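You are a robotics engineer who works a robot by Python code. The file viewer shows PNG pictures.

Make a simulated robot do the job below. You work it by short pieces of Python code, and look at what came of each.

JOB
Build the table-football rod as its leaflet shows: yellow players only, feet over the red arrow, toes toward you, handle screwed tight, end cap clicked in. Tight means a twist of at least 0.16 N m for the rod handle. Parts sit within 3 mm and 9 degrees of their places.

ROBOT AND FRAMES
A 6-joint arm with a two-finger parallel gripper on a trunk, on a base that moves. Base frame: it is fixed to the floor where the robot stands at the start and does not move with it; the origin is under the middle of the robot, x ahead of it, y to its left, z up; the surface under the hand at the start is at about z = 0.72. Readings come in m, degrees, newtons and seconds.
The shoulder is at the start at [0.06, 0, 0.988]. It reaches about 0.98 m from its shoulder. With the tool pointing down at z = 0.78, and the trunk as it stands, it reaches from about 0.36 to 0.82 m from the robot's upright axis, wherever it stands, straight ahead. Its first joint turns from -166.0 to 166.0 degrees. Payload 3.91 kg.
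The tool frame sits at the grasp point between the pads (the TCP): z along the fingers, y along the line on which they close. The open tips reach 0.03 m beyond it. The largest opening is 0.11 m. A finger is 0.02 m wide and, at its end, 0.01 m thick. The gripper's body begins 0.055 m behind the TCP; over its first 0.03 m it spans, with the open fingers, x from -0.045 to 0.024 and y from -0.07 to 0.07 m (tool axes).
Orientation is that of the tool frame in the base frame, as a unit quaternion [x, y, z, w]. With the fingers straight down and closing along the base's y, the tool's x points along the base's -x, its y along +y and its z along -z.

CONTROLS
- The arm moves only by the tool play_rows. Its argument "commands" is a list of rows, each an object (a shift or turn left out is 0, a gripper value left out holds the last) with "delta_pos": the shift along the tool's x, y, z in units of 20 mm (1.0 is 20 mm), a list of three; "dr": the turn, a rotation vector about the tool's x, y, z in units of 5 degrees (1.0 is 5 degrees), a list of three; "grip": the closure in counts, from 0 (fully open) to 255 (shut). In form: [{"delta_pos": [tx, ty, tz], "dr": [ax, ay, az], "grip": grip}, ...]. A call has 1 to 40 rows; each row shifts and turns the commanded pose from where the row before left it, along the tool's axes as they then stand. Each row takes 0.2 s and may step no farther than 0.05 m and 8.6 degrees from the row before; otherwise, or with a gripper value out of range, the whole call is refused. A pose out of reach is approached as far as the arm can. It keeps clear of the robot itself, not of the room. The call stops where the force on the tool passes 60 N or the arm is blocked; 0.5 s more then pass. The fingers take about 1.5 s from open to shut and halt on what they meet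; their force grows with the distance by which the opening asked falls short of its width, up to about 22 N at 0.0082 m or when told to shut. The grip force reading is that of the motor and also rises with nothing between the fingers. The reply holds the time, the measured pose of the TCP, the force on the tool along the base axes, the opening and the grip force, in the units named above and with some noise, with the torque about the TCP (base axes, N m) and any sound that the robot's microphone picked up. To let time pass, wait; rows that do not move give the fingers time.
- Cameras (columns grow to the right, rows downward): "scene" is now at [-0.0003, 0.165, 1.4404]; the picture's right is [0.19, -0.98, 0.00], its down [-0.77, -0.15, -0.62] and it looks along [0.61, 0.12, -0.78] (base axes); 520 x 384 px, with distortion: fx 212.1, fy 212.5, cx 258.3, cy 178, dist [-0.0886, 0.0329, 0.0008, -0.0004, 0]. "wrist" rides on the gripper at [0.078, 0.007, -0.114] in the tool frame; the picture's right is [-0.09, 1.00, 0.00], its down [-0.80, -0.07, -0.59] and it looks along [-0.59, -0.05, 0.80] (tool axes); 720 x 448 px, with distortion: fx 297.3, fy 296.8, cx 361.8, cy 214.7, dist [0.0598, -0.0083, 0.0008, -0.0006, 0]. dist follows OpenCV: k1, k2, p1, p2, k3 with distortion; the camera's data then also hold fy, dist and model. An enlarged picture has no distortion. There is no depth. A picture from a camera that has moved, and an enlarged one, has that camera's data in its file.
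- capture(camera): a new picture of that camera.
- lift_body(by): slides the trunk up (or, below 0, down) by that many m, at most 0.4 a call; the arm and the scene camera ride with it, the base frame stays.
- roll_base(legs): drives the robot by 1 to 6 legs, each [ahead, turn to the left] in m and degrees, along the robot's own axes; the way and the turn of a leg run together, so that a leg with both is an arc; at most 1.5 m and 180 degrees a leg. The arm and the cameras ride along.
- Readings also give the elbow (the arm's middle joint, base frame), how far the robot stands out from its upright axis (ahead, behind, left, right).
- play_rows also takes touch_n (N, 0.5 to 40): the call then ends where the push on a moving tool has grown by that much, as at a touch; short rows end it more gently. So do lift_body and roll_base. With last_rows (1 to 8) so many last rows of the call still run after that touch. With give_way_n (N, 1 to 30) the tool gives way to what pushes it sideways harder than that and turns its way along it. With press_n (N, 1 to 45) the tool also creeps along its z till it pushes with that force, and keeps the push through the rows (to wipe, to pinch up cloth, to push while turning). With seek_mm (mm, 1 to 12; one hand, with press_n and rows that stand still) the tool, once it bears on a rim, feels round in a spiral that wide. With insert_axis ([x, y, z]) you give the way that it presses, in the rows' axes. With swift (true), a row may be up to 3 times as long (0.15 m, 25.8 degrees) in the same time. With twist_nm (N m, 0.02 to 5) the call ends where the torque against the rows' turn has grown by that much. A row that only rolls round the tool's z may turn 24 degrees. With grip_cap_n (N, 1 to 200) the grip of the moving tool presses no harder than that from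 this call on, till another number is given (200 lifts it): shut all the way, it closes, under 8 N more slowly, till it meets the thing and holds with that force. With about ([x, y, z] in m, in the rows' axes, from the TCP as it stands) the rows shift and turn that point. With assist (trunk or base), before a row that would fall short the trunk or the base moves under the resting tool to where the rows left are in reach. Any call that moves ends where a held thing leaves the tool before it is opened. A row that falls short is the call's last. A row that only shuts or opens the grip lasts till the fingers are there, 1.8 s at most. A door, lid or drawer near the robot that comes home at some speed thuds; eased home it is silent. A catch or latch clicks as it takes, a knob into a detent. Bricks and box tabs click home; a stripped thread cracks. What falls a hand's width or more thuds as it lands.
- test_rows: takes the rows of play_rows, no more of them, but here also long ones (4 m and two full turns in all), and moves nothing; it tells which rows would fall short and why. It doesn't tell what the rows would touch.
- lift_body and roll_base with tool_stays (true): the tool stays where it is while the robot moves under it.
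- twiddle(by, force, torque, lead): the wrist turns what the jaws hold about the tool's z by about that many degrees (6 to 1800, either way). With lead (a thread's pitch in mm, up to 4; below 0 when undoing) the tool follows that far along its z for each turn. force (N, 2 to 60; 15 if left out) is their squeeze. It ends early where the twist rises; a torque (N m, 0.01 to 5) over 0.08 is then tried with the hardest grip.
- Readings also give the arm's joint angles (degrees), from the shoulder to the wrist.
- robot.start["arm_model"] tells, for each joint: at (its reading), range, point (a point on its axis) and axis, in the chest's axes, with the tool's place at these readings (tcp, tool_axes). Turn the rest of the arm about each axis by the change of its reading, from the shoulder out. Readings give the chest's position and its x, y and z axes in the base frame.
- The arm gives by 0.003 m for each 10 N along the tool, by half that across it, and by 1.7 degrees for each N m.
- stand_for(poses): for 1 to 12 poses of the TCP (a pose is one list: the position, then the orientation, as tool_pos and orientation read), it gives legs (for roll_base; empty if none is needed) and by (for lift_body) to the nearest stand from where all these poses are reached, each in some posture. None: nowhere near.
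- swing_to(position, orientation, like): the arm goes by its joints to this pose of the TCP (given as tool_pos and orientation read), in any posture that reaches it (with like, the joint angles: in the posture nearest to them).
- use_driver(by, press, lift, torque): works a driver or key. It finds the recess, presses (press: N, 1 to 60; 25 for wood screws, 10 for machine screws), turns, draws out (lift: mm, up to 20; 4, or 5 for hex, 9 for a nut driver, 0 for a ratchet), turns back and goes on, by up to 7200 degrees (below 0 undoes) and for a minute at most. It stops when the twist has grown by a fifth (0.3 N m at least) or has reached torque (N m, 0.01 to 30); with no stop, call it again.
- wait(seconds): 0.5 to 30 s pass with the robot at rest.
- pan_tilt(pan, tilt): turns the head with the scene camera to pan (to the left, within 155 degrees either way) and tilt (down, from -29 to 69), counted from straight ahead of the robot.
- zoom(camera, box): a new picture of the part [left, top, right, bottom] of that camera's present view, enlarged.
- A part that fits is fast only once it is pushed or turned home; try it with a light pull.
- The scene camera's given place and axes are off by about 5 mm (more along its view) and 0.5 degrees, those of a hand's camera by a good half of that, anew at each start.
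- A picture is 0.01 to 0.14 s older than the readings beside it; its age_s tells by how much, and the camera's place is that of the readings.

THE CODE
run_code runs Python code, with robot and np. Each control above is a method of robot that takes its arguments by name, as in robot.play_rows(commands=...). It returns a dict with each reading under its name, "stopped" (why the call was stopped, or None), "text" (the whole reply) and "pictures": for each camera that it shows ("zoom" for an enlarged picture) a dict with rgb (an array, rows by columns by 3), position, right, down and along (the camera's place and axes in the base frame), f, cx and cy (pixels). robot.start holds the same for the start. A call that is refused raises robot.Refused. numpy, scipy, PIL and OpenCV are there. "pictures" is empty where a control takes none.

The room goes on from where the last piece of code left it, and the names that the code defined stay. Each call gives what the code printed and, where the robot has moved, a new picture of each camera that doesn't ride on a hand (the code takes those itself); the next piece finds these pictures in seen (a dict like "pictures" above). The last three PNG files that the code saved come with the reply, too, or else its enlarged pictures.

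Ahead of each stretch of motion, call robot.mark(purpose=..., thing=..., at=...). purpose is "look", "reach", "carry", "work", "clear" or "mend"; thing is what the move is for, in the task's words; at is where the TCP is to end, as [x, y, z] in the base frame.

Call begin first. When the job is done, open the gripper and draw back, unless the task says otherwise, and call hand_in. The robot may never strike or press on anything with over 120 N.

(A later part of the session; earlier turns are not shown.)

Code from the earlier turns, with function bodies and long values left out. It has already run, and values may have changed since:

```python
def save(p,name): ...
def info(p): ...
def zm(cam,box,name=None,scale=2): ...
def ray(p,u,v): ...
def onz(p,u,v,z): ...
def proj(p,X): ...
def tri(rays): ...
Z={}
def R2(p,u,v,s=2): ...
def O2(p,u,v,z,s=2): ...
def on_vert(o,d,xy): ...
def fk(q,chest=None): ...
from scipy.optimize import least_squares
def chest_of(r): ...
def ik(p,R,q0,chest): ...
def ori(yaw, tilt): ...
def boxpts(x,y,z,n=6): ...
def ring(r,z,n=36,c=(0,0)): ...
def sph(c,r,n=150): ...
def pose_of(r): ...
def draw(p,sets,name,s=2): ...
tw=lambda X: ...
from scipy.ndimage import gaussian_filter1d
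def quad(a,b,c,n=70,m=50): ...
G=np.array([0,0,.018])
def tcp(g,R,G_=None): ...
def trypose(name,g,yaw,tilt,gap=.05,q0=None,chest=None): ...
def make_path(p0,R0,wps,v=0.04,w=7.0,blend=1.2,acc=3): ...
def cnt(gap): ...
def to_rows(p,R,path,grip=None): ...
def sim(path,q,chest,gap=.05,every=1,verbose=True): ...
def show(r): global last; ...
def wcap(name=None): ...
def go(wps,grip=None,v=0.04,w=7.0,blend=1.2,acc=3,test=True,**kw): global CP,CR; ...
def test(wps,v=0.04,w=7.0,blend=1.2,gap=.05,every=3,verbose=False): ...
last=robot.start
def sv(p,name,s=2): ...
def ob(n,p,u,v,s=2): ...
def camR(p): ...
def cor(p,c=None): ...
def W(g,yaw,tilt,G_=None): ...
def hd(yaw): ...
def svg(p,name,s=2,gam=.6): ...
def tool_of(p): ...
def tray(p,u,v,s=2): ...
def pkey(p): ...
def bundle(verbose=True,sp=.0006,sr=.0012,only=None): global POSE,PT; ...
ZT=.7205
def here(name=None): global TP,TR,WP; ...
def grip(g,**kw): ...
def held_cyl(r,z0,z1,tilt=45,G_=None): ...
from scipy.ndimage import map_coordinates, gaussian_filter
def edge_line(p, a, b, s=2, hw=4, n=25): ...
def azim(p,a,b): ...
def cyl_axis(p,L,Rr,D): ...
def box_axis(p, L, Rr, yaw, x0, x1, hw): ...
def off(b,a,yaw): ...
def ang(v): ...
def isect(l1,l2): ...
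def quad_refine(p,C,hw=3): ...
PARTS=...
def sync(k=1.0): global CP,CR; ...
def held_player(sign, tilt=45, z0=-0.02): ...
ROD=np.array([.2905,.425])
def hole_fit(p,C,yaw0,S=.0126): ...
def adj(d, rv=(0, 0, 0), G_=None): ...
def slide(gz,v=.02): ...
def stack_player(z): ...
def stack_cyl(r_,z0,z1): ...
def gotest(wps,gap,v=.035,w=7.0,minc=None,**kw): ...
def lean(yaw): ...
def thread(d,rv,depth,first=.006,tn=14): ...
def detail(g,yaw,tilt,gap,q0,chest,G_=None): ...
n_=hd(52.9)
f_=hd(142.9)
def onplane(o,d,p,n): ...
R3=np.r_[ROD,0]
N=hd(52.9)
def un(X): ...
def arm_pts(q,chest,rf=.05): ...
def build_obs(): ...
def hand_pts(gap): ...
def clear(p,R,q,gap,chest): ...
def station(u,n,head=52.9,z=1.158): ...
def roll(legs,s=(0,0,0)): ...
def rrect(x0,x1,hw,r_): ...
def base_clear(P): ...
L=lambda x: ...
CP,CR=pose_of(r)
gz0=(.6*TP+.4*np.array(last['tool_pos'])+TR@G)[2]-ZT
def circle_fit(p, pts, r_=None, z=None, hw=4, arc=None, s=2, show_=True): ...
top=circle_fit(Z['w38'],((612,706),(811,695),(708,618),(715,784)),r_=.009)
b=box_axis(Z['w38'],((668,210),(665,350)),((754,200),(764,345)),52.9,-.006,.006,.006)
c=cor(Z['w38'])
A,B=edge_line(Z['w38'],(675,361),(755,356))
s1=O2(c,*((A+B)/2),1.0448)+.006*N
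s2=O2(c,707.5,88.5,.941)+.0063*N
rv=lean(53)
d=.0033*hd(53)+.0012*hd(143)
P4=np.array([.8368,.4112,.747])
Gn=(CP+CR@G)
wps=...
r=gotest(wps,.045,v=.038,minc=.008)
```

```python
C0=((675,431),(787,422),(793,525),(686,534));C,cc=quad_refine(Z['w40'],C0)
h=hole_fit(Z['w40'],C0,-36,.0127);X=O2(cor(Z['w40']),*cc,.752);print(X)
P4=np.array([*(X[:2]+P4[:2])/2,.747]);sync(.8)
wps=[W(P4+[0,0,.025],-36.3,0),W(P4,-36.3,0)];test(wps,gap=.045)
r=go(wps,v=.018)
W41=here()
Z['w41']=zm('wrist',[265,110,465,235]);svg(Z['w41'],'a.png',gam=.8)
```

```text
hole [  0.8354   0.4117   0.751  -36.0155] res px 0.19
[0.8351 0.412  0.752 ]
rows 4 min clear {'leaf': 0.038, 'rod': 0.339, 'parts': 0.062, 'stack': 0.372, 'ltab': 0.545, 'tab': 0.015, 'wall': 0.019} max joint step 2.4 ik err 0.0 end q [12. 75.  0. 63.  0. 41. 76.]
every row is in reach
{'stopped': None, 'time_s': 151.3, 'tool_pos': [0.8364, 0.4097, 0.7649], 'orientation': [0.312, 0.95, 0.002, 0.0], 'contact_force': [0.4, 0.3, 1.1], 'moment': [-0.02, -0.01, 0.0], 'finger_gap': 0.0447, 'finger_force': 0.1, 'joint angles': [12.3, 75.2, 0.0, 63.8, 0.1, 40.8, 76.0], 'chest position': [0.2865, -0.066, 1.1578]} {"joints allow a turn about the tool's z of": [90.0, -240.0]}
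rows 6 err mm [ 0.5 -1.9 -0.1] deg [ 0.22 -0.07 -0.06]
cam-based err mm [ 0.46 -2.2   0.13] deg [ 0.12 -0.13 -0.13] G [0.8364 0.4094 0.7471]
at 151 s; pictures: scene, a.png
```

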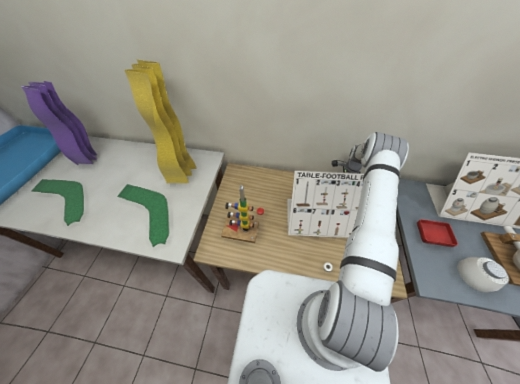

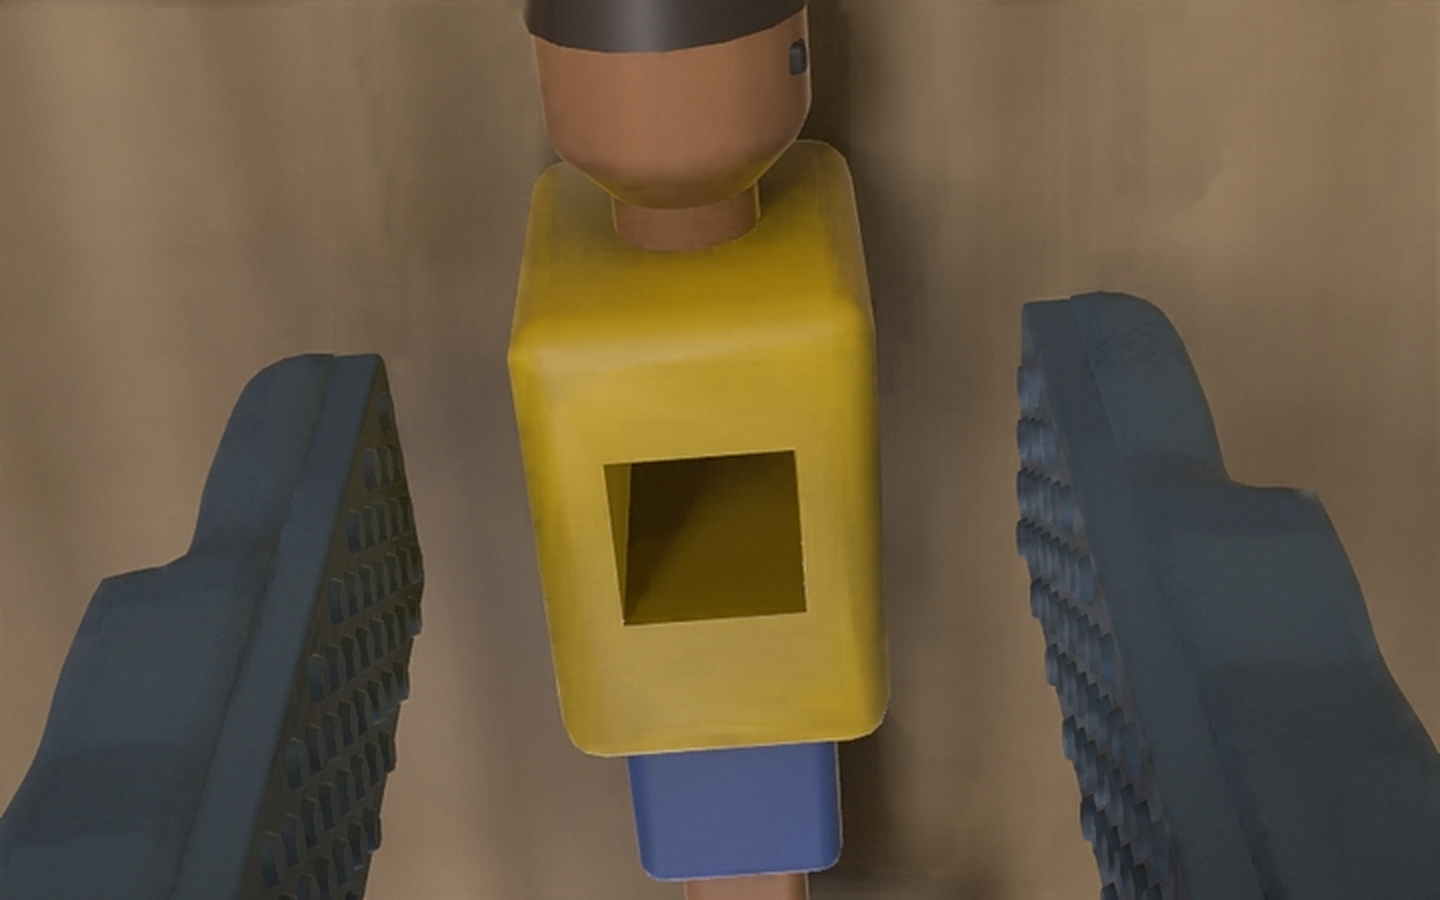

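```python
grip(255);here();Rg=TR.copy();gz0=(.6*TP+.4*np.array(last['tool_pos'])+TR@G)[2]-ZT;print(gz0)
HELD=held_player(1,tilt=0,z0=-.027)
sync(.5)
wps=[W(P4-.004*N+[0,0,.1],-36.3,0),W(P4-.015*N+[0,0,.29],-20,0),W([.64,.40,1.10],45,0),W([.33,.425,1.122],135,0),W([*ROD,1.116]+.002*hd(142.9),142.9,0),W([*ROD,1.098]+.002*hd(142.9),142.9,0)]
robot.mark(purpose='carry',thing='fourth yellow player',at=W([*ROD,1.005],142.9,0)[0].tolist())
r=gotest(wps,.024,v=.04,w=8.2)
W42=here()
Z['w42']=zm('wrist',[185,15,545,240]);svg(Z['w42'],'a.png',gam=.8)
Z['s42']=zm('scene',[200,145,286,209],'c.png')
```

```text
{'stopped': None, 'time_s': 152.0, 'tool_pos': [0.8366, 0.41, 0.7651], 'orientation': [0.312, 0.95, 0.002, 0.0], 'contact_force': [-0.1, -0.1, 0.2], 'moment': [0.0, 0.01, 0.0], 'finger_gap': 0.0233, 'finger_force': 21.7, 'joint angles': [12.3, 75.2, 0.0, 63.6, 0.1, 41.0, 76.1], 'chest position': [0.2865, -0.066, 1.1578]} {'mean force': [0.26, 0.06, 0.14], "joints allow a turn about the tool's z of": [90.0, -240.0]}
cam-based err mm [ 0.64 -1.83  0.33] deg [ 0.1  -0.12 -0.13] G [0.8366 0.4098 0.7473]
0.026737659052120222
rows 30 min clear {'leaf': 0.046, 'rod': 0.001, 'parts': 0.029, 'stack': 0.093, 'ltab': 0.303, 'tab': 0.013, 'wall': 0.02} max joint step 6.6 ik err 0.0 end q [-42.  15.   0. 116.  -0.  49. -48.]
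every row is in reach
{'stopped': None, 'time_s': 158.5, 'tool_pos': [0.2884, 0.4228, 1.1187], 'orientation': [0.948, -0.317, -0.001, -0.002], 'contact_force': [0.2, -0.7, -1.5], 'moment': [-0.01, 0.0, 0.02], 'finger_gap': 0.0233, 'finger_force': 21.8, 'joint angles': [-42.4, 14.5, 0.0, 116.2, 0.0, 49.0, -48.5], 'chest position': [0.2864, -0.0663, 1.1578]} {"joints allow a turn about the tool's z of": [220.0, -120.0]}
rows 30 err mm [-0.5 -3.4  2.7] deg [0.25 0.04 0.12]
cam-based err mm [ 1.72 -1.28  3.01] deg [0.26 0.07 0.1 ] G [0.2906 0.425  1.101 ]
at 158 s; pictures: scene, a.png, c.png
```

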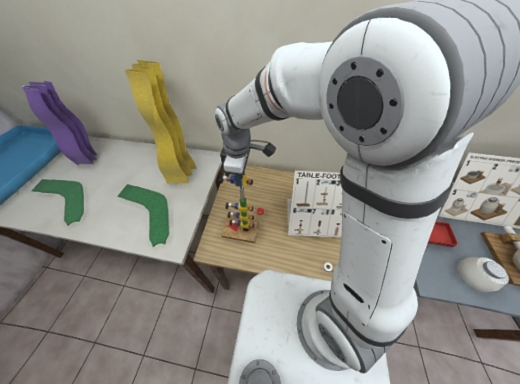

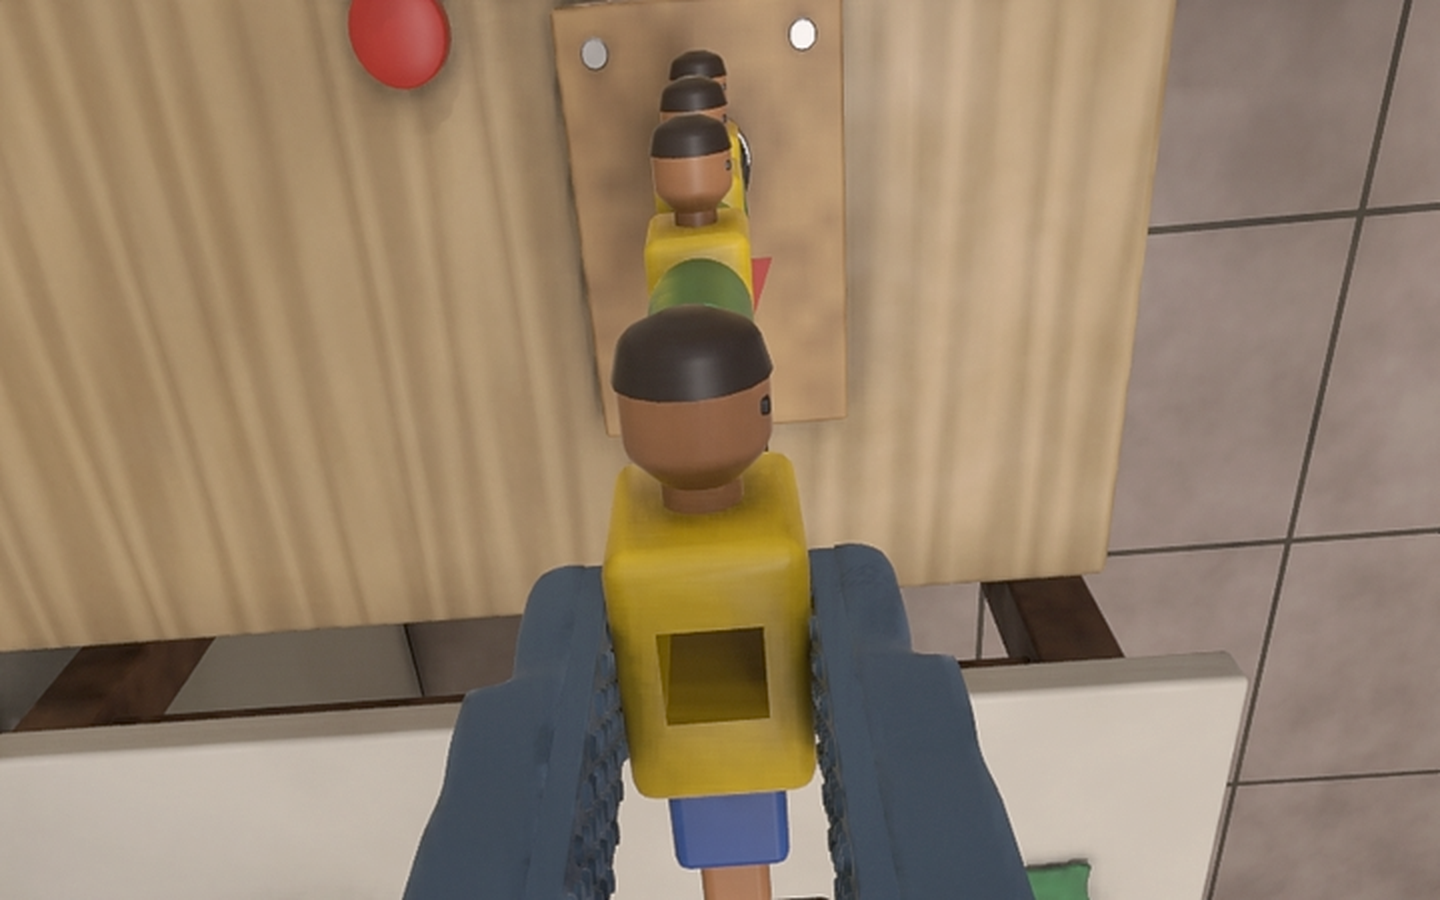

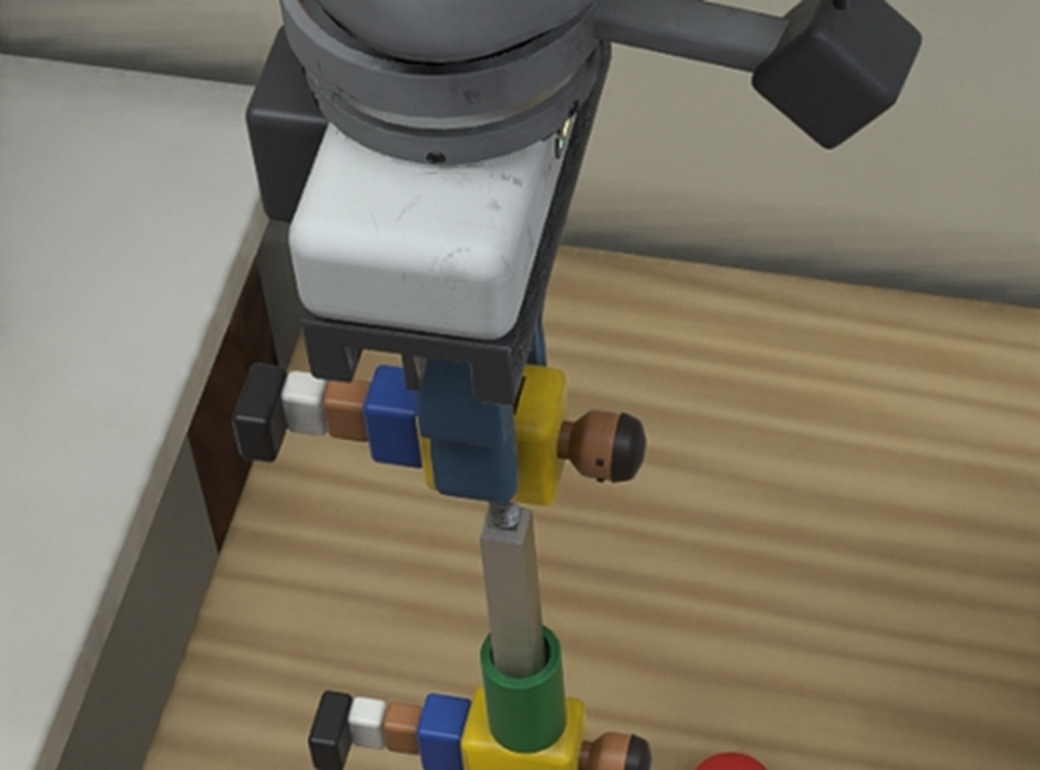

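```python
C0=((655,635),(764,627),(770,717),(667,725));C,cc=quad_refine(Z['w42'],C0);c=cor(Z['w42'])
h=hole_fit(Z['w42'],C0,143,.0127);ztop=(TP+TR@G)[2]+.0318-gz0;X=O2(c,*cc,ztop);print(X)
sh=(O2(c,594.5,54.5,PT['sc_far'][2])-PT['sc_far']+O2(c,803,34.5,PT['sc_near'][2])-PT['sc_near']+O2(c,772,257,PT['a_near'][2])-PT['a_near'])/3;print('shift',sh)
off(ROD+[.0001,.0005]+sh[:2],X[:2],142.9);off(ROD+[.0001,.0005],X[:2],142.9)
off(O2(c,691,158,.9355)[:2],O2(c,693,402,ztop-.0055)[:2],142.9)
off((O2(c,645,250,.939)+O2(c,750,242,.939))[:2]/2,(O2(c,605,570,ztop-.002)+O2(c,807,555,ztop-.002))[:2]/2,142.9)
rv=lean(142.9)
cs=cor(Z['s42'])
for nm,uv,nn in (('torso feet edge',(423,462),-.0115),('torso head far edge',(566,400),.0105),('rod feet edge',(481,545),-.006),('rod head edge',(525,550),-.006)):
    Y=onplane(*R2(cs,*uv),R3+nn*n_,n_);print(nm,(Y-R3)@f_,Y[2])
```

```text
hole [  0.2922   0.4237   1.1066 143.3731] res px 0.3
[0.2919 0.424  1.1061]
shift [0.0004 0.0011 0.    ]
offset fwd 2.32 left -1.60 mm
offset fwd 1.95 left -0.46 mm
offset fwd 2.11 left -2.55 mm
offset fwd 1.97 left -2.56 mm
part lean fwd,left deg -0.18 0.31 tool yaw -216.998236077846
torso feet edge 0.01637403020136165 1.0833954071303467
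torso head far edge -0.01733268840060926 1.0895255656144867
rod feet edge 0.005178195508230915 1.04118852956255
rod head edge -0.007233380924285916 1.0418653560163005
at 158 s; pictures: none, as the robot has not moved
```

```python
d=.002*hd(142.9)-.0022*hd(232.9)
r=thread(d,rv*.7+[0,0,-.2],.062,first=.008)
if not r['stopped']:
    r=slide(.978+gz0+.001,v=.012)
W43=here()
Z['w43']=zm('wrist',[185,25,545,250]);svg(Z['w43'],'a.png',gam=.8)
Z['s43']=zm('scene',[200,165,296,237],'c.png')
```

```text
{'stopped': None, 'time_s': 161.5, 'tool_pos': [0.2896, 0.4265, 1.0568], 'orientation': [0.947, -0.322, -0.001, 0.003], 'contact_force': [-2.9, -4.2, 0.5], 'moment': [-0.05, -0.01, 0.02], 'finger_gap': 0.0233, 'finger_force': 21.8, 'joint angles': [-42.1, 21.2, 0.0, 118.3, 0.5, 40.9, -48.7], 'chest position': [0.2859, -0.0667, 1.1578]} {"joints allow a turn about the tool's z of": [220.0, -120.0]}
rows 13 err mm [ 1.  -2.7  2.8] deg [-0.04  0.19 -0.26]
cam-based err mm [ 1.02 -0.4   1.92] deg [ 0.02  0.29 -0.28] G [0.2896 0.4288 1.0379]
every row is in reach
{'stopped': None, 'time_s': 162.8, 'tool_pos': [0.2898, 0.4257, 1.024], 'orientation': [0.947, -0.321, -0.002, 0.003], 'contact_force': [-1.7, -3.1, 0.9], 'moment': [0.0, 0.02, 0.04], 'finger_gap': 0.0233, 'finger_force': 21.9, 'joint angles': [-42.1, 24.5, 0.0, 119.6, 0.5, 36.1, -48.7], 'chest position': [0.286, -0.0665, 1.1578]} {"joints allow a turn about the tool's z of": [220.0, -120.0]}
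rows 5 err mm [ 1.7 -2.7  2.5] deg [-0.    0.3  -0.15]
cam-based err mm [ 1.41 -0.87  1.44] deg [ 0.08  0.18 -0.27] G [0.2894 0.4275 1.005 ]
at 163 s; pictures: scene, a.png, c.png
```

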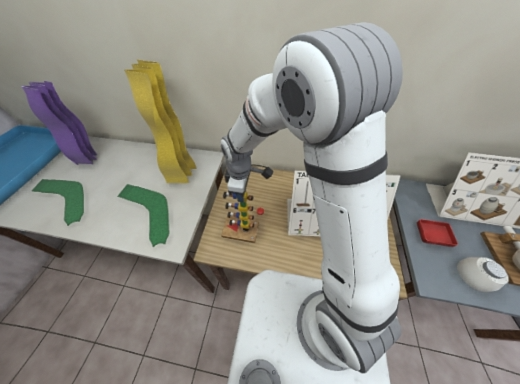

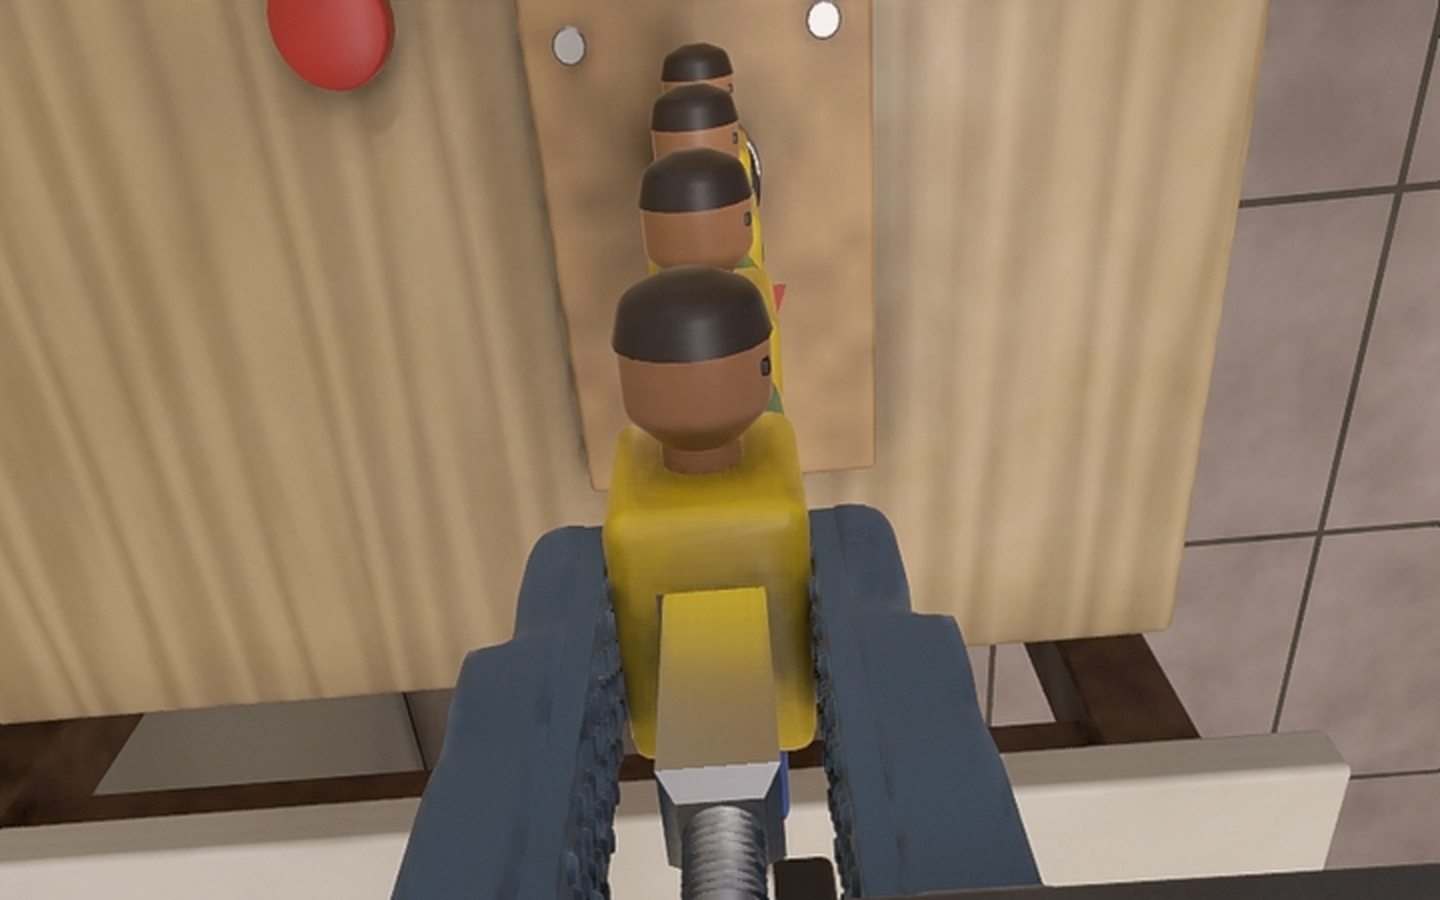

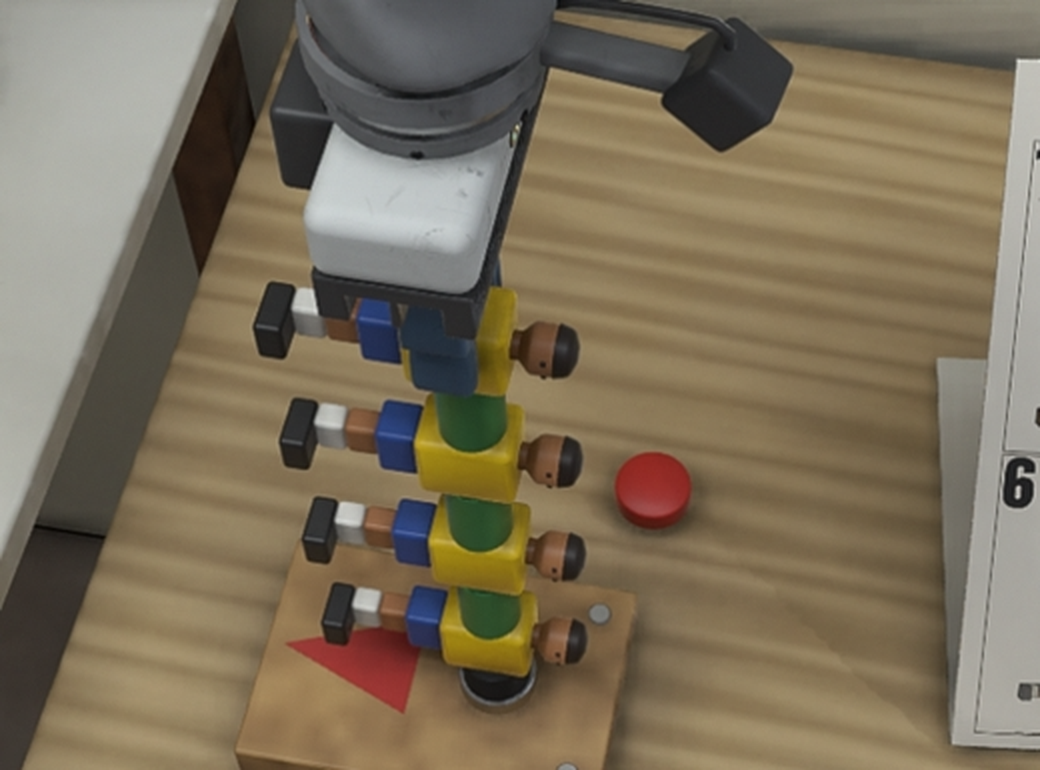

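```python
PARTS.pop('b2');stack_player(.978);build_obs();HELD=np.zeros((0,3))
B2=np.array([*PT['b2'][:2],ZT+.0185]);Gn=(CP+CR@G)
wps=[W([*Gn[:2],1.09],140,0),W([.37,.35,1.11],115,0),W([.62,.09,.98],35,-8),W(B2+[0,0,.12],8,-12),W(B2+[0,0,.055],5,-12)]
test(wps,gap=.05,v=.038,w=8,verbose=True,every=3)
robot.mark(purpose='clear',thing='fourth yellow player',at=wps[0][0].tolist())
r=grip(cnt(.05));here();sync(.8)
robot.mark(purpose='reach',thing='second black bumper',at=W(B2,5,-12)[0].tolist())
r=gotest(wps,.05,v=.038,w=8,minc=.008)
W44=here()
Z['w44']=zm('wrist',[235,55,495,217]);svg(Z['w44'],'a.png',gam=.6)
```

```text
0 [0.288 0.428 1.034] [-42.  24.   0. 119.   0.  38. -48.] 0.0 {'leaf': 0.206, 'rod': 0.015, 'parts': 0.271, 'stack': 0.008, 'ltab': 0.278, 'tab': 0.283, 'wall': 0.336}
3 [0.307 0.41  1.111] [-40.  14.   0. 119.   0.  48. -42.] 0.0 {'leaf': 0.211, 'rod': 0.024, 'parts': 0.346, 'stack': 0.072, 'ltab': 0.351, 'tab': 0.361, 'wall': 0.337}
6 [0.383 0.336 1.12 ] [-28.   5.   0. 129.   0.  47. -31.] 0.0 {'leaf': 0.181, 'rod': 0.103, 'parts': 0.367, 'stack': 0.102, 'ltab': 0.42, 'tab': 0.369, 'wall': 0.348}
9 [0.457 0.26  1.083] [-12.   4.   0. 138.   0.  41. -23.] 0.0 {'leaf': 0.187, 'rod': 0.184, 'parts': 0.337, 'stack': 0.164, 'ltab': 0.474, 'tab': 0.331, 'wall': 0.364}
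12 [0.531 0.185 1.045] [  7.   8.   0. 142.  -1.  36. -19.] 0.0 {'leaf': 0.204, 'rod': 0.273, 'parts': 0.283, 'stack': 0.252, 'ltab': 0.547, 'tab': 0.293, 'wall': 0.371}
15 [0.605 0.109 1.006] [ 27.  16.   0. 139.  -3.  32. -12.] 0.0 {'leaf': 0.202, 'rod': 0.381, 'parts': 0.247, 'stack': 0.35, 'ltab': 0.632, 'tab': 0.254, 'wall': 0.381}
18 [0.664 0.046 0.937] [ 40.  31.   0. 132.  -3.  27.  -7.] 0.0 {'leaf': 0.182, 'rod': 0.467, 'parts': 0.209, 'stack': 0.432, 'ltab': 0.7, 'tab': 0.185, 'wall': 0.391}
21 [0.704 0.002 0.849] [ 49.  47.   0. 122.  -2.  23.  -2.] 0.0 {'leaf': 0.148, 'rod': 0.522, 'parts': 0.193, 'stack': 0.486, 'ltab': 0.743, 'tab': 0.097, 'wall': 0.403}
23 [0.705 0.001 0.812] [ 49.  52.   0. 120.  -1.  20.  -1.] 0.0 {'leaf': 0.127, 'rod': 0.521, 'parts': 0.181, 'stack': 0.486, 'ltab': 0.735, 'tab': 0.06, 'wall': 0.404}
rows 24 min clear {'leaf': 0.127, 'rod': 0.015, 'parts': 0.181, 'stack': 0.008, 'ltab': 0.278, 'tab': 0.06, 'wall': 0.336} max joint step 6.7 ik err 0.0 end q [ 49.  52.   0. 120.  -1.  20.  -1.]
every row is in reach
{'stopped': None, 'time_s': 163.8, 'tool_pos': [0.2905, 0.4276, 1.0238], 'orientation': [0.947, -0.321, -0.002, 0.003], 'contact_force': [0.7, -0.4, 0.4], 'moment': [-0.01, -0.02, -0.02], 'finger_gap': 0.0508, 'finger_force': 0.0, 'joint angles': [-42.0, 24.6, 0.0, 119.5, 0.4, 36.1, -48.7], 'chest position': [0.2863, -0.0661, 1.1578]} {'mean force': [-0.56, -0.91, 0.47], "joints allow a turn about the tool's z of": [220.0, -120.0]}
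cam-based err mm [2.66 0.75 2.68] deg [ 0.15  0.24 -0.24] G [0.2906 0.4291 1.0062]
rows 24 min clear {'leaf': 0.127, 'rod': 0.014, 'parts': 0.181, 'stack': 0.007, 'ltab': 0.28, 'tab': 0.06, 'wall': 0.335} max joint step 6.7 ik err 0.0 end q [ 49.  52.   0. 120.  -1.  20.  -1.]
every row is in reach
{'stopped': None, 'time_s': 169.1, 'tool_pos': [0.7048, 0.0027, 0.8121], 'orientation': [-0.044, 0.993, -0.006, -0.106], 'contact_force': [0.0, -0.7, 0.3], 'moment': [0.01, 0.0, 0.01], 'finger_gap': 0.0508, 'finger_force': 0.0, 'joint angles': [48.9, 51.9, 0.0, 120.4, -1.6, 19.9, -0.3], 'chest position': [0.2862, -0.066, 1.1578]} {"joints allow a turn about the tool's z of": [170.0, -170.0]}
rows 24 err mm [-0.1  1.9  0.5] deg [-0.16  0.18  0.09]
cam-based err mm [-0.63 -0.37  1.97] deg [-0.22 -0.02  0.14] G [ 0.7006 -0.      0.796 ]
at 169 s; pictures: scene, a.png
```

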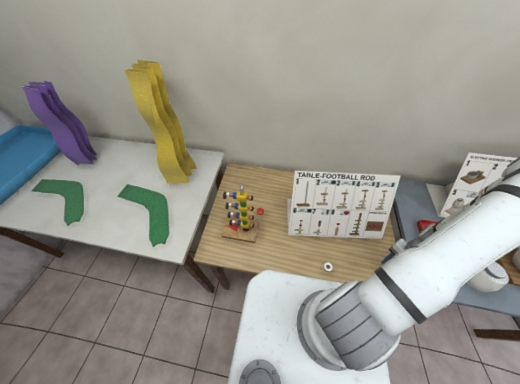

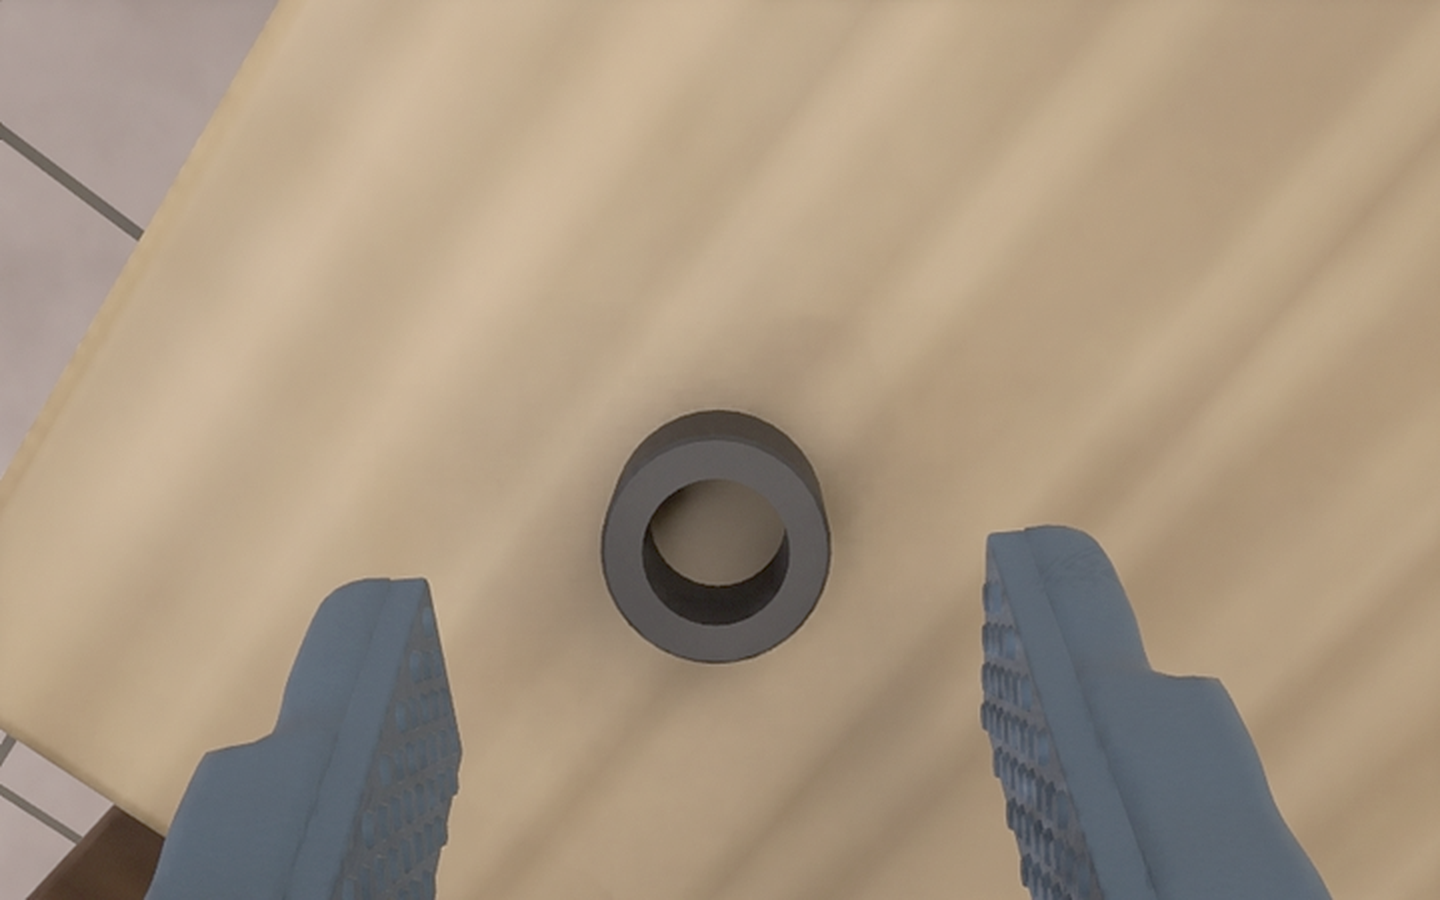

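```python
X=O2(cor(Z['w44']),716,552,ZT+.02);print(X,B2)
B2=np.array([*(X[:2]+B2[:2])/2,ZT+.0185]);sync(.6)
r=gotest([W(B2,5,-12)],.05,v=.018,minc=0)
here();assert np.linalg.norm(TP-CP)<.004
grip(255);here();Rg=TR.copy();gz0=(.6*TP+.4*np.array(last['tool_pos'])+TR@G)[2]-ZT;print(gz0)
assert .024<last['finger_gap']<.029
HELD=held_cyl(.014,-.0185,.002,tilt=-12);sync(.5)
wps=[W(B2+[0,0,.1],8,-12),W([.58,.13,1.02],28,-12),W([.33,.385,1.112],50,-12),W([*ROD,1.106],53,-12),W([*ROD,1.089],53,-12)]
robot.mark(purpose='carry',thing='second black bumper',at=W([*ROD,1.029],53,-12)[0].tolist())
r=gotest(wps,.027,v=.04)
W45=here()
Z['w45']=zm('wrist',[265,105,465,230]);svg(Z['w45'],'a.png',gam=.6)
```

```text
[ 0.6995 -0.0004  0.7405] [0.7012 0.0004 0.739 ]
rows 6 min clear {'leaf': 0.11, 'rod': 0.521, 'parts': 0.173, 'stack': 0.485, 'ltab': 0.725, 'tab': 0.005, 'wall': 0.403} max joint step 2.0 ik err 0.0 end q [ 49.  60.   0. 117.  -1.  15.  -0.]
every row is in reach
{'stopped': None, 'time_s': 170.7, 'tool_pos': [0.7031, -0.0008, 0.7554], 'orientation': [-0.044, 0.994, -0.002, -0.104], 'contact_force': [1.0, -0.3, -0.1], 'moment': [0.04, 0.01, 0.02], 'finger_gap': 0.0508, 'finger_force': 0.0, 'joint angles': [49.3, 60.2, 0.0, 116.8, -0.8, 14.9, -1.6], 'chest position': [0.2864, -0.0662, 1.1578]} {"joints allow a turn about the tool's z of": [170.0, -170.0]}
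rows 6 err mm [-1.  -1.1 -1.2] deg [ 0.3  -0.04  0.04]
cam-based err mm [-1.92 -1.48  0.45] deg [ 0.28 -0.13  0.06] G [ 0.6985 -0.0014  0.7394]
{'stopped': None, 'time_s': 171.7, 'tool_pos': [0.7022, 0.0006, 0.756], 'orientation': [-0.044, 0.994, -0.002, -0.104], 'contact_force': [0.2, 0.6, -0.9], 'moment': [-0.02, -0.01, -0.03], 'finger_gap': 0.0271, 'finger_force': 21.9, 'joint angles': [49.3, 60.1, 0.0, 116.9, -0.8, 15.0, -1.5], 'chest position': [0.2864, -0.0662, 1.1578]} {'mean force': [-0.21, -0.12, 0.06], "joints allow a turn about the tool's z of": [170.0, -170.0]}
cam-based err mm [-1.86 -1.16  0.3 ] deg [ 0.19 -0.07  0.08] G [ 0.6985 -0.0011  0.7393]
0.018429086639564662
rows 22 min clear {'leaf': 0.121, 'rod': 0.003, 'parts': 0.18, 'stack': 0.061, 'ltab': 0.328, 'tab': 0.013, 'wall': 0.298} max joint step 6.9 ik err 0.0 end q [-38.  21.   0. 110.   8.  59.  33.]
every row is in reach
{'stopped': None, 'time_s': 176.5, 'tool_pos': [0.2935, 0.4292, 1.1065], 'orientation': [-0.445, 0.889, -0.047, -0.096], 'contact_force': [-0.3, 0.0, 0.5], 'moment': [0.0, 0.03, -0.01], 'finger_gap': 0.0271, 'finger_force': 22.2, 'joint angles': [-38.2, 20.7, 0.0, 110.0, 8.7, 59.3, 32.0], 'chest position': [0.2863, -0.066, 1.1578]} {"joints allow a turn about the tool's z of": [140.0, -200.0]}
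rows 22 err mm [ 0.7  1.2 -0.1] deg [-0.15  0.25  0.17]
cam-based err mm [ 1.29  1.64 -0.33] deg [-0.05  0.21  0.1 ] G [0.2917 0.4266 1.0887]
at 177 s; pictures: scene, a.png
```

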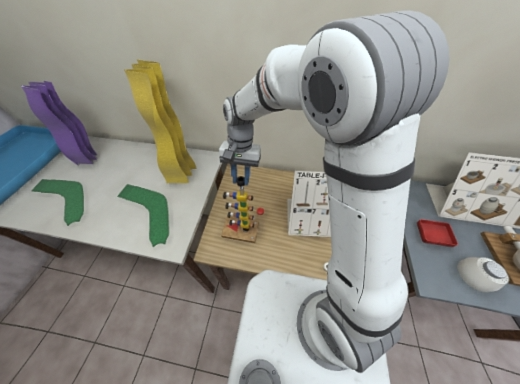

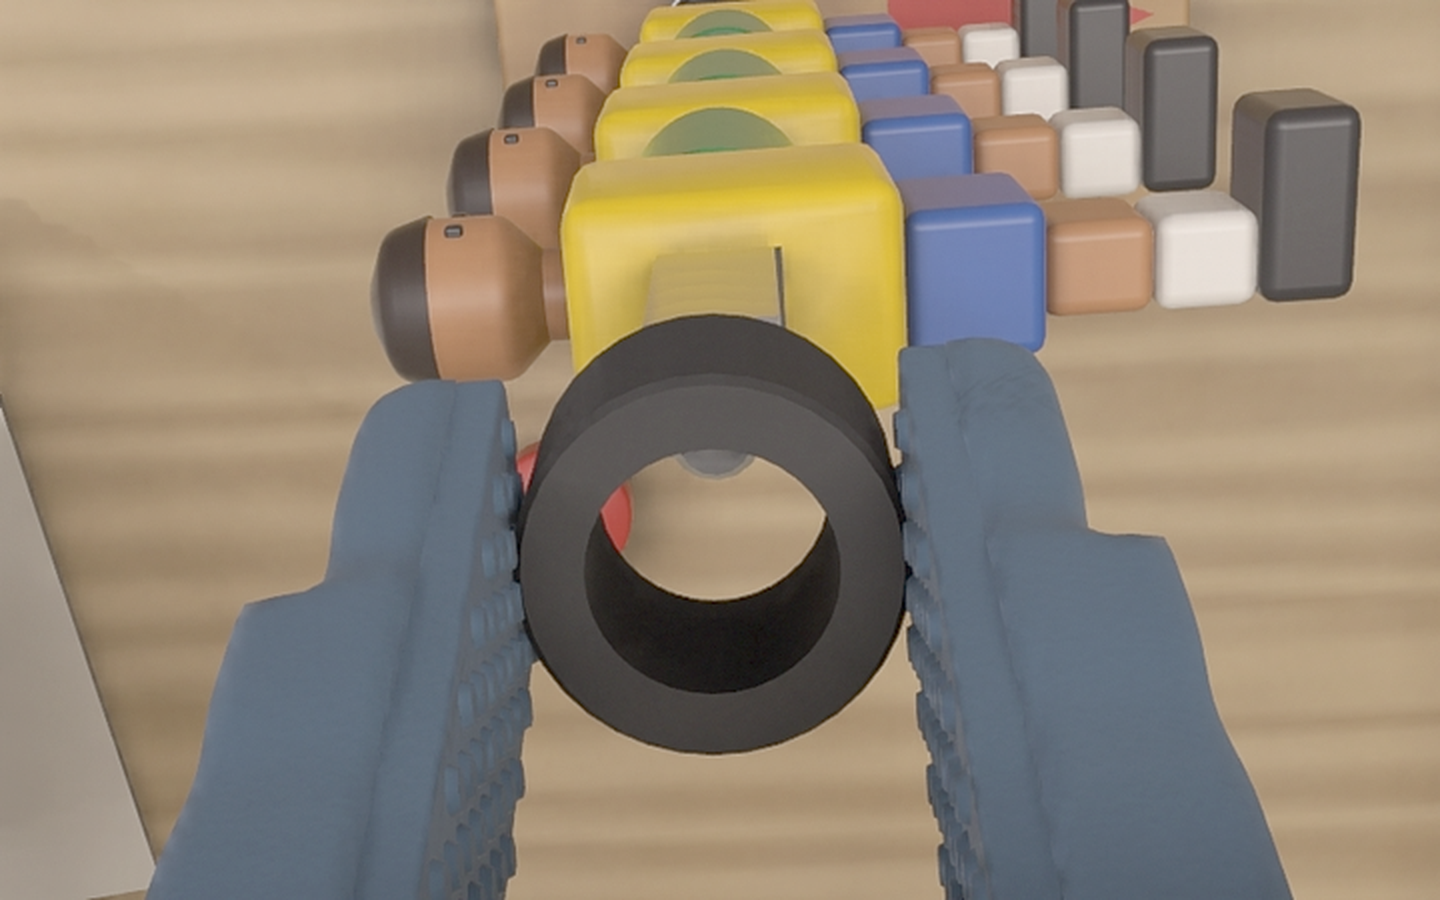

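```python
top=circle_fit(Z['w45'],((585,575),(840,565),(712,448),(715,692)),z=(TP+TR@G)[2]+.02-gz0);c=cor(Z['w45'])
s1=O2(c,715,474,1.0616)-.003*N;s2=O2(c,712,319.5,1.0448)+.006*N
d1=off(s1[:2],top[:2],53);d2=off(s2[:2],top[:2],53);rv=lean(53)
assert np.linalg.norm(d1-d2)<.001
gnow=(.65*TP+.35*np.array(last['tool_pos'])+TR@G)[2]
r=thread((d1+d2)/2,rv*.7,gnow-(1.010+gz0+.0005),tn=10)
Z['w46']=zm('wrist',[265,105,465,230]);svg(Z['w46'],'a.png',gam=.6)
Z['s46']=zm('scene',[200,165,296,237],'c.png')
```

```text
circle [0.2919 0.4272 0.0089] res mm 0.016
offset fwd -1.94 left -0.08 mm
offset fwd -2.00 left 0.22 mm
part lean fwd,left deg 0.25 0.05 tool yaw 53.09939863181023
{'stopped': None, 'time_s': 179.5, 'tool_pos': [0.2927, 0.4271, 1.0478], 'orientation': [-0.445, 0.89, -0.043, -0.092], 'contact_force': [1.8, 3.2, 0.9], 'moment': [0.07, -0.01, -0.03], 'finger_gap': 0.0271, 'finger_force': 22.6, 'joint angles': [-38.6, 25.5, 0.0, 113.5, 9.5, 50.5, 30.9], 'chest position': [0.2865, -0.066, 1.1578]} {"joints allow a turn about the tool's z of": [140.0, -200.0]}
rows 13 err mm [1.2 0.7 1. ] deg [0.3  0.11 0.1 ]
cam-based err mm [1.02 0.67 1.15] deg [0.38 0.02 0.16] G [0.2903 0.4242 1.0303]
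at 180 s; pictures: scene, a.png, c.png
```

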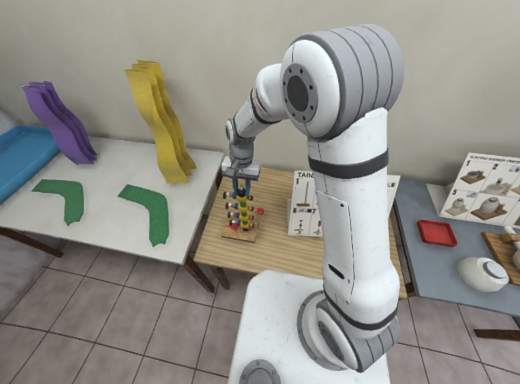

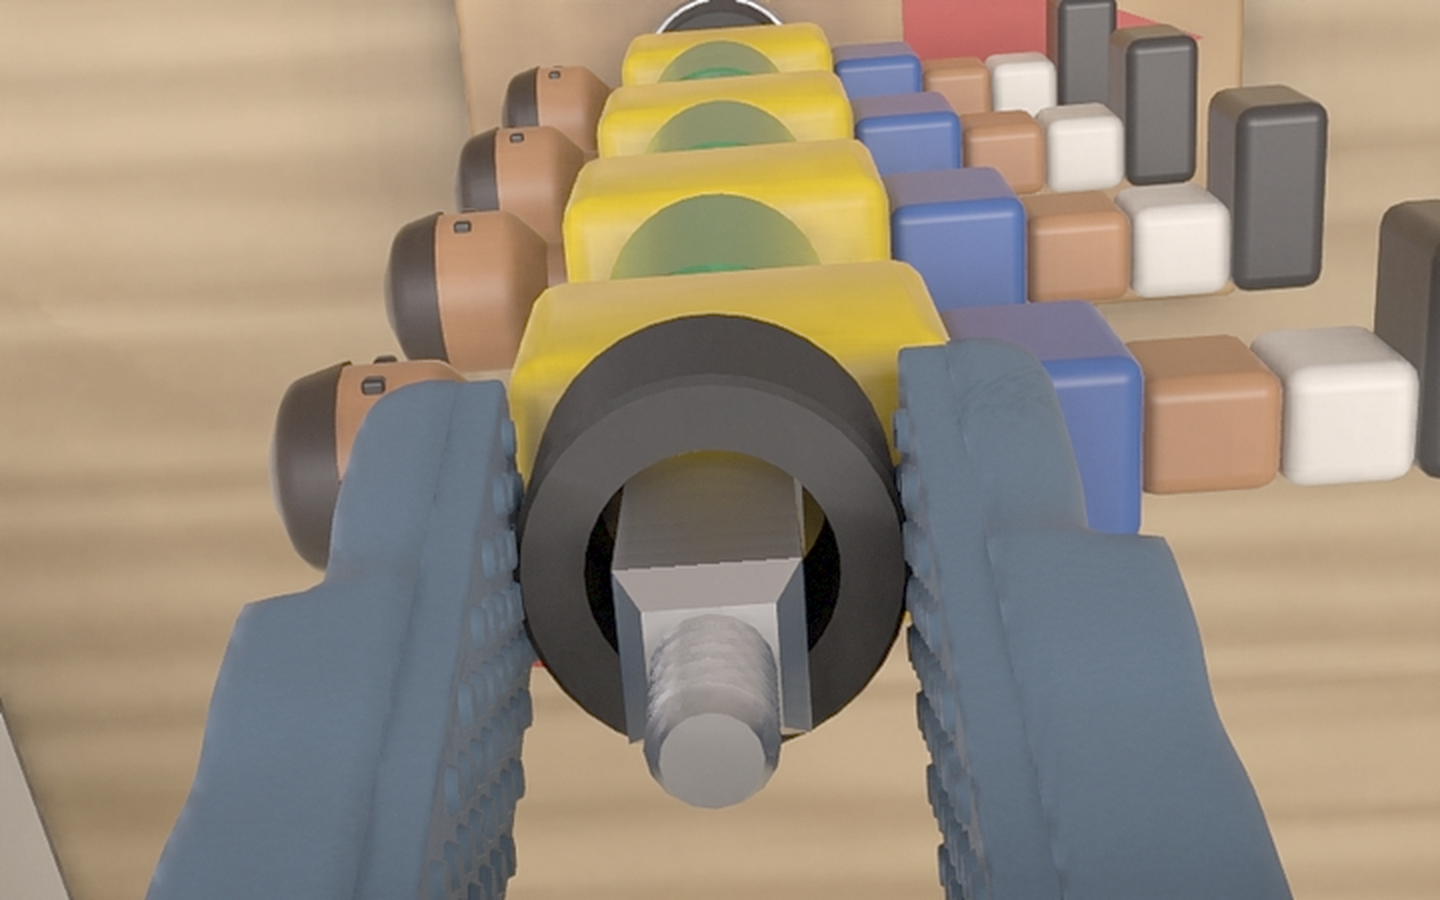

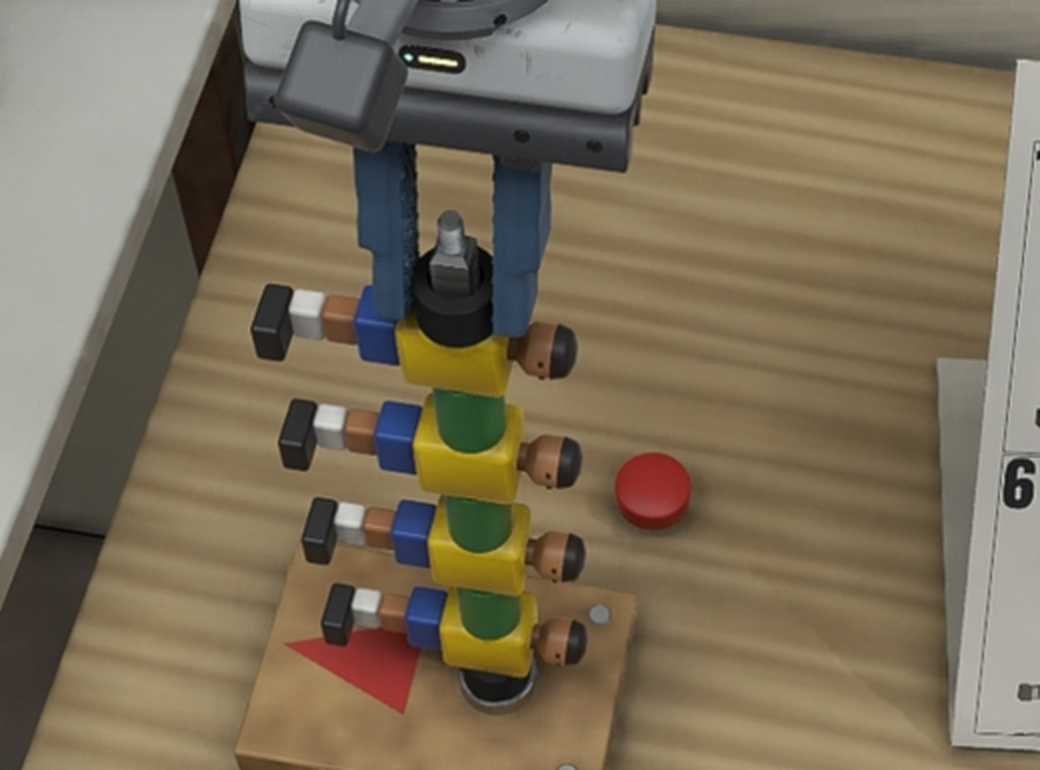

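```python
PARTS.pop('wh');stack_cyl(.014,1.01,1.03);build_obs();HELD=np.zeros((0,3))
WH=np.array([*PT['wh'][:2],ZT+.018]);Gn=(CP+CR@G)
wps=[W([*Gn[:2],1.095],53,-13),W([.36,.33,1.10],48,-18),W([.49,.155,.96],39,-25),W(WH+[0,0,.12],37,-25),W(WH+[0,0,.05],37,-25)]
test(wps+[W(WH,37,-25)],gap=.058,v=.038,w=8,verbose=True,every=3)
robot.mark(purpose='clear',thing='second black bumper',at=wps[0][0].tolist())
r=grip(cnt(.058));here();sync(.8)
Z['w47']=zm('wrist',[265,105,465,230]);svg(Z['w47'],'b.png',gam=.6)
```

```text
0 [0.292 0.426 1.059] [-39.  25.   0. 113.   9.  53.  31.] 0.0 {'leaf': 0.208, 'rod': 0.021, 'parts': 0.299, 'stack': 0.015, 'ltab': 0.28, 'tab': 0.307, 'wall': 0.299}
3 [0.32  0.39  1.114] [-34.  16.   0. 115.  10.  61.  29.] 0.0 {'leaf': 0.218, 'rod': 0.014, 'parts': 0.356, 'stack': 0.053, 'ltab': 0.351, 'tab': 0.362, 'wall': 0.301}
6 [0.385 0.307 1.095] [-22.  12.   0. 127.  10.  59.  21.] 0.0 {'leaf': 0.205, 'rod': 0.101, 'parts': 0.35, 'stack': 0.085, 'ltab': 0.406, 'tab': 0.343, 'wall': 0.315}
9 [0.442 0.232 1.034] [ -8.  15.   0. 137.   9.  49.  10.] 0.0 {'leaf': 0.189, 'rod': 0.182, 'parts': 0.333, 'stack': 0.157, 'ltab': 0.449, 'tab': 0.282, 'wall': 0.331}
12 [0.495 0.161 0.969] [  8.  25.   0. 140.   4.  39.   2.] 0.0 {'leaf': 0.182, 'rod': 0.27, 'parts': 0.345, 'stack': 0.234, 'ltab': 0.503, 'tab': 0.217, 'wall': 0.347}
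15 [0.522 0.132 0.866] [ 15.  43.   0. 137.   0.  24.   0.] 0.0 {'leaf': 0.141, 'rod': 0.309, 'parts': 0.331, 'stack': 0.273, 'ltab': 0.522, 'tab': 0.115, 'wall': 0.355}
18 [0.523 0.13  0.767] [ 15.  60.   0. 130.  -0.  15.   0.] 0.0 {'leaf': 0.092, 'rod': 0.311, 'parts': 0.299, 'stack': 0.275, 'ltab': 0.514, 'tab': 0.015, 'wall': 0.355}
19 [0.523 0.13  0.755] [ 15.  62.   0. 129.  -0.  14.   0.] 0.0 {'leaf': 0.086, 'rod': 0.311, 'parts': 0.297, 'stack': 0.275, 'ltab': 0.513, 'tab': 0.003, 'wall': 0.355}
rows 20 min clear {'leaf': 0.086, 'rod': 0.013, 'parts': 0.297, 'stack': 0.015, 'ltab': 0.28, 'tab': 0.003, 'wall': 0.298} max joint step 6.4 ik err 0.0 end q [ 15.  62.   0. 129.  -0.  14.   0.]
every row is in reach
{'stopped': None, 'time_s': 180.5, 'tool_pos': [0.2926, 0.426, 1.0484], 'orientation': [-0.445, 0.89, -0.043, -0.092], 'contact_force': [-0.8, 0.1, 0.3], 'moment': [0.03, 0.0, 0.01], 'finger_gap': 0.0577, 'finger_force': 0.3, 'joint angles': [-38.6, 25.5, 0.0, 113.6, 9.5, 50.4, 30.9], 'chest position': [0.2863, -0.0661, 1.1578]} {'mean force': [0.72, 0.47, 0.39], "joints allow a turn about the tool's z of": [140.0, -200.0]}
cam-based err mm [-0.42 -0.67  0.09] deg [ 0.38 -0.03  0.09] G [0.2888 0.4229 1.0292]
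at 181 s; pictures: scene, b.png
```

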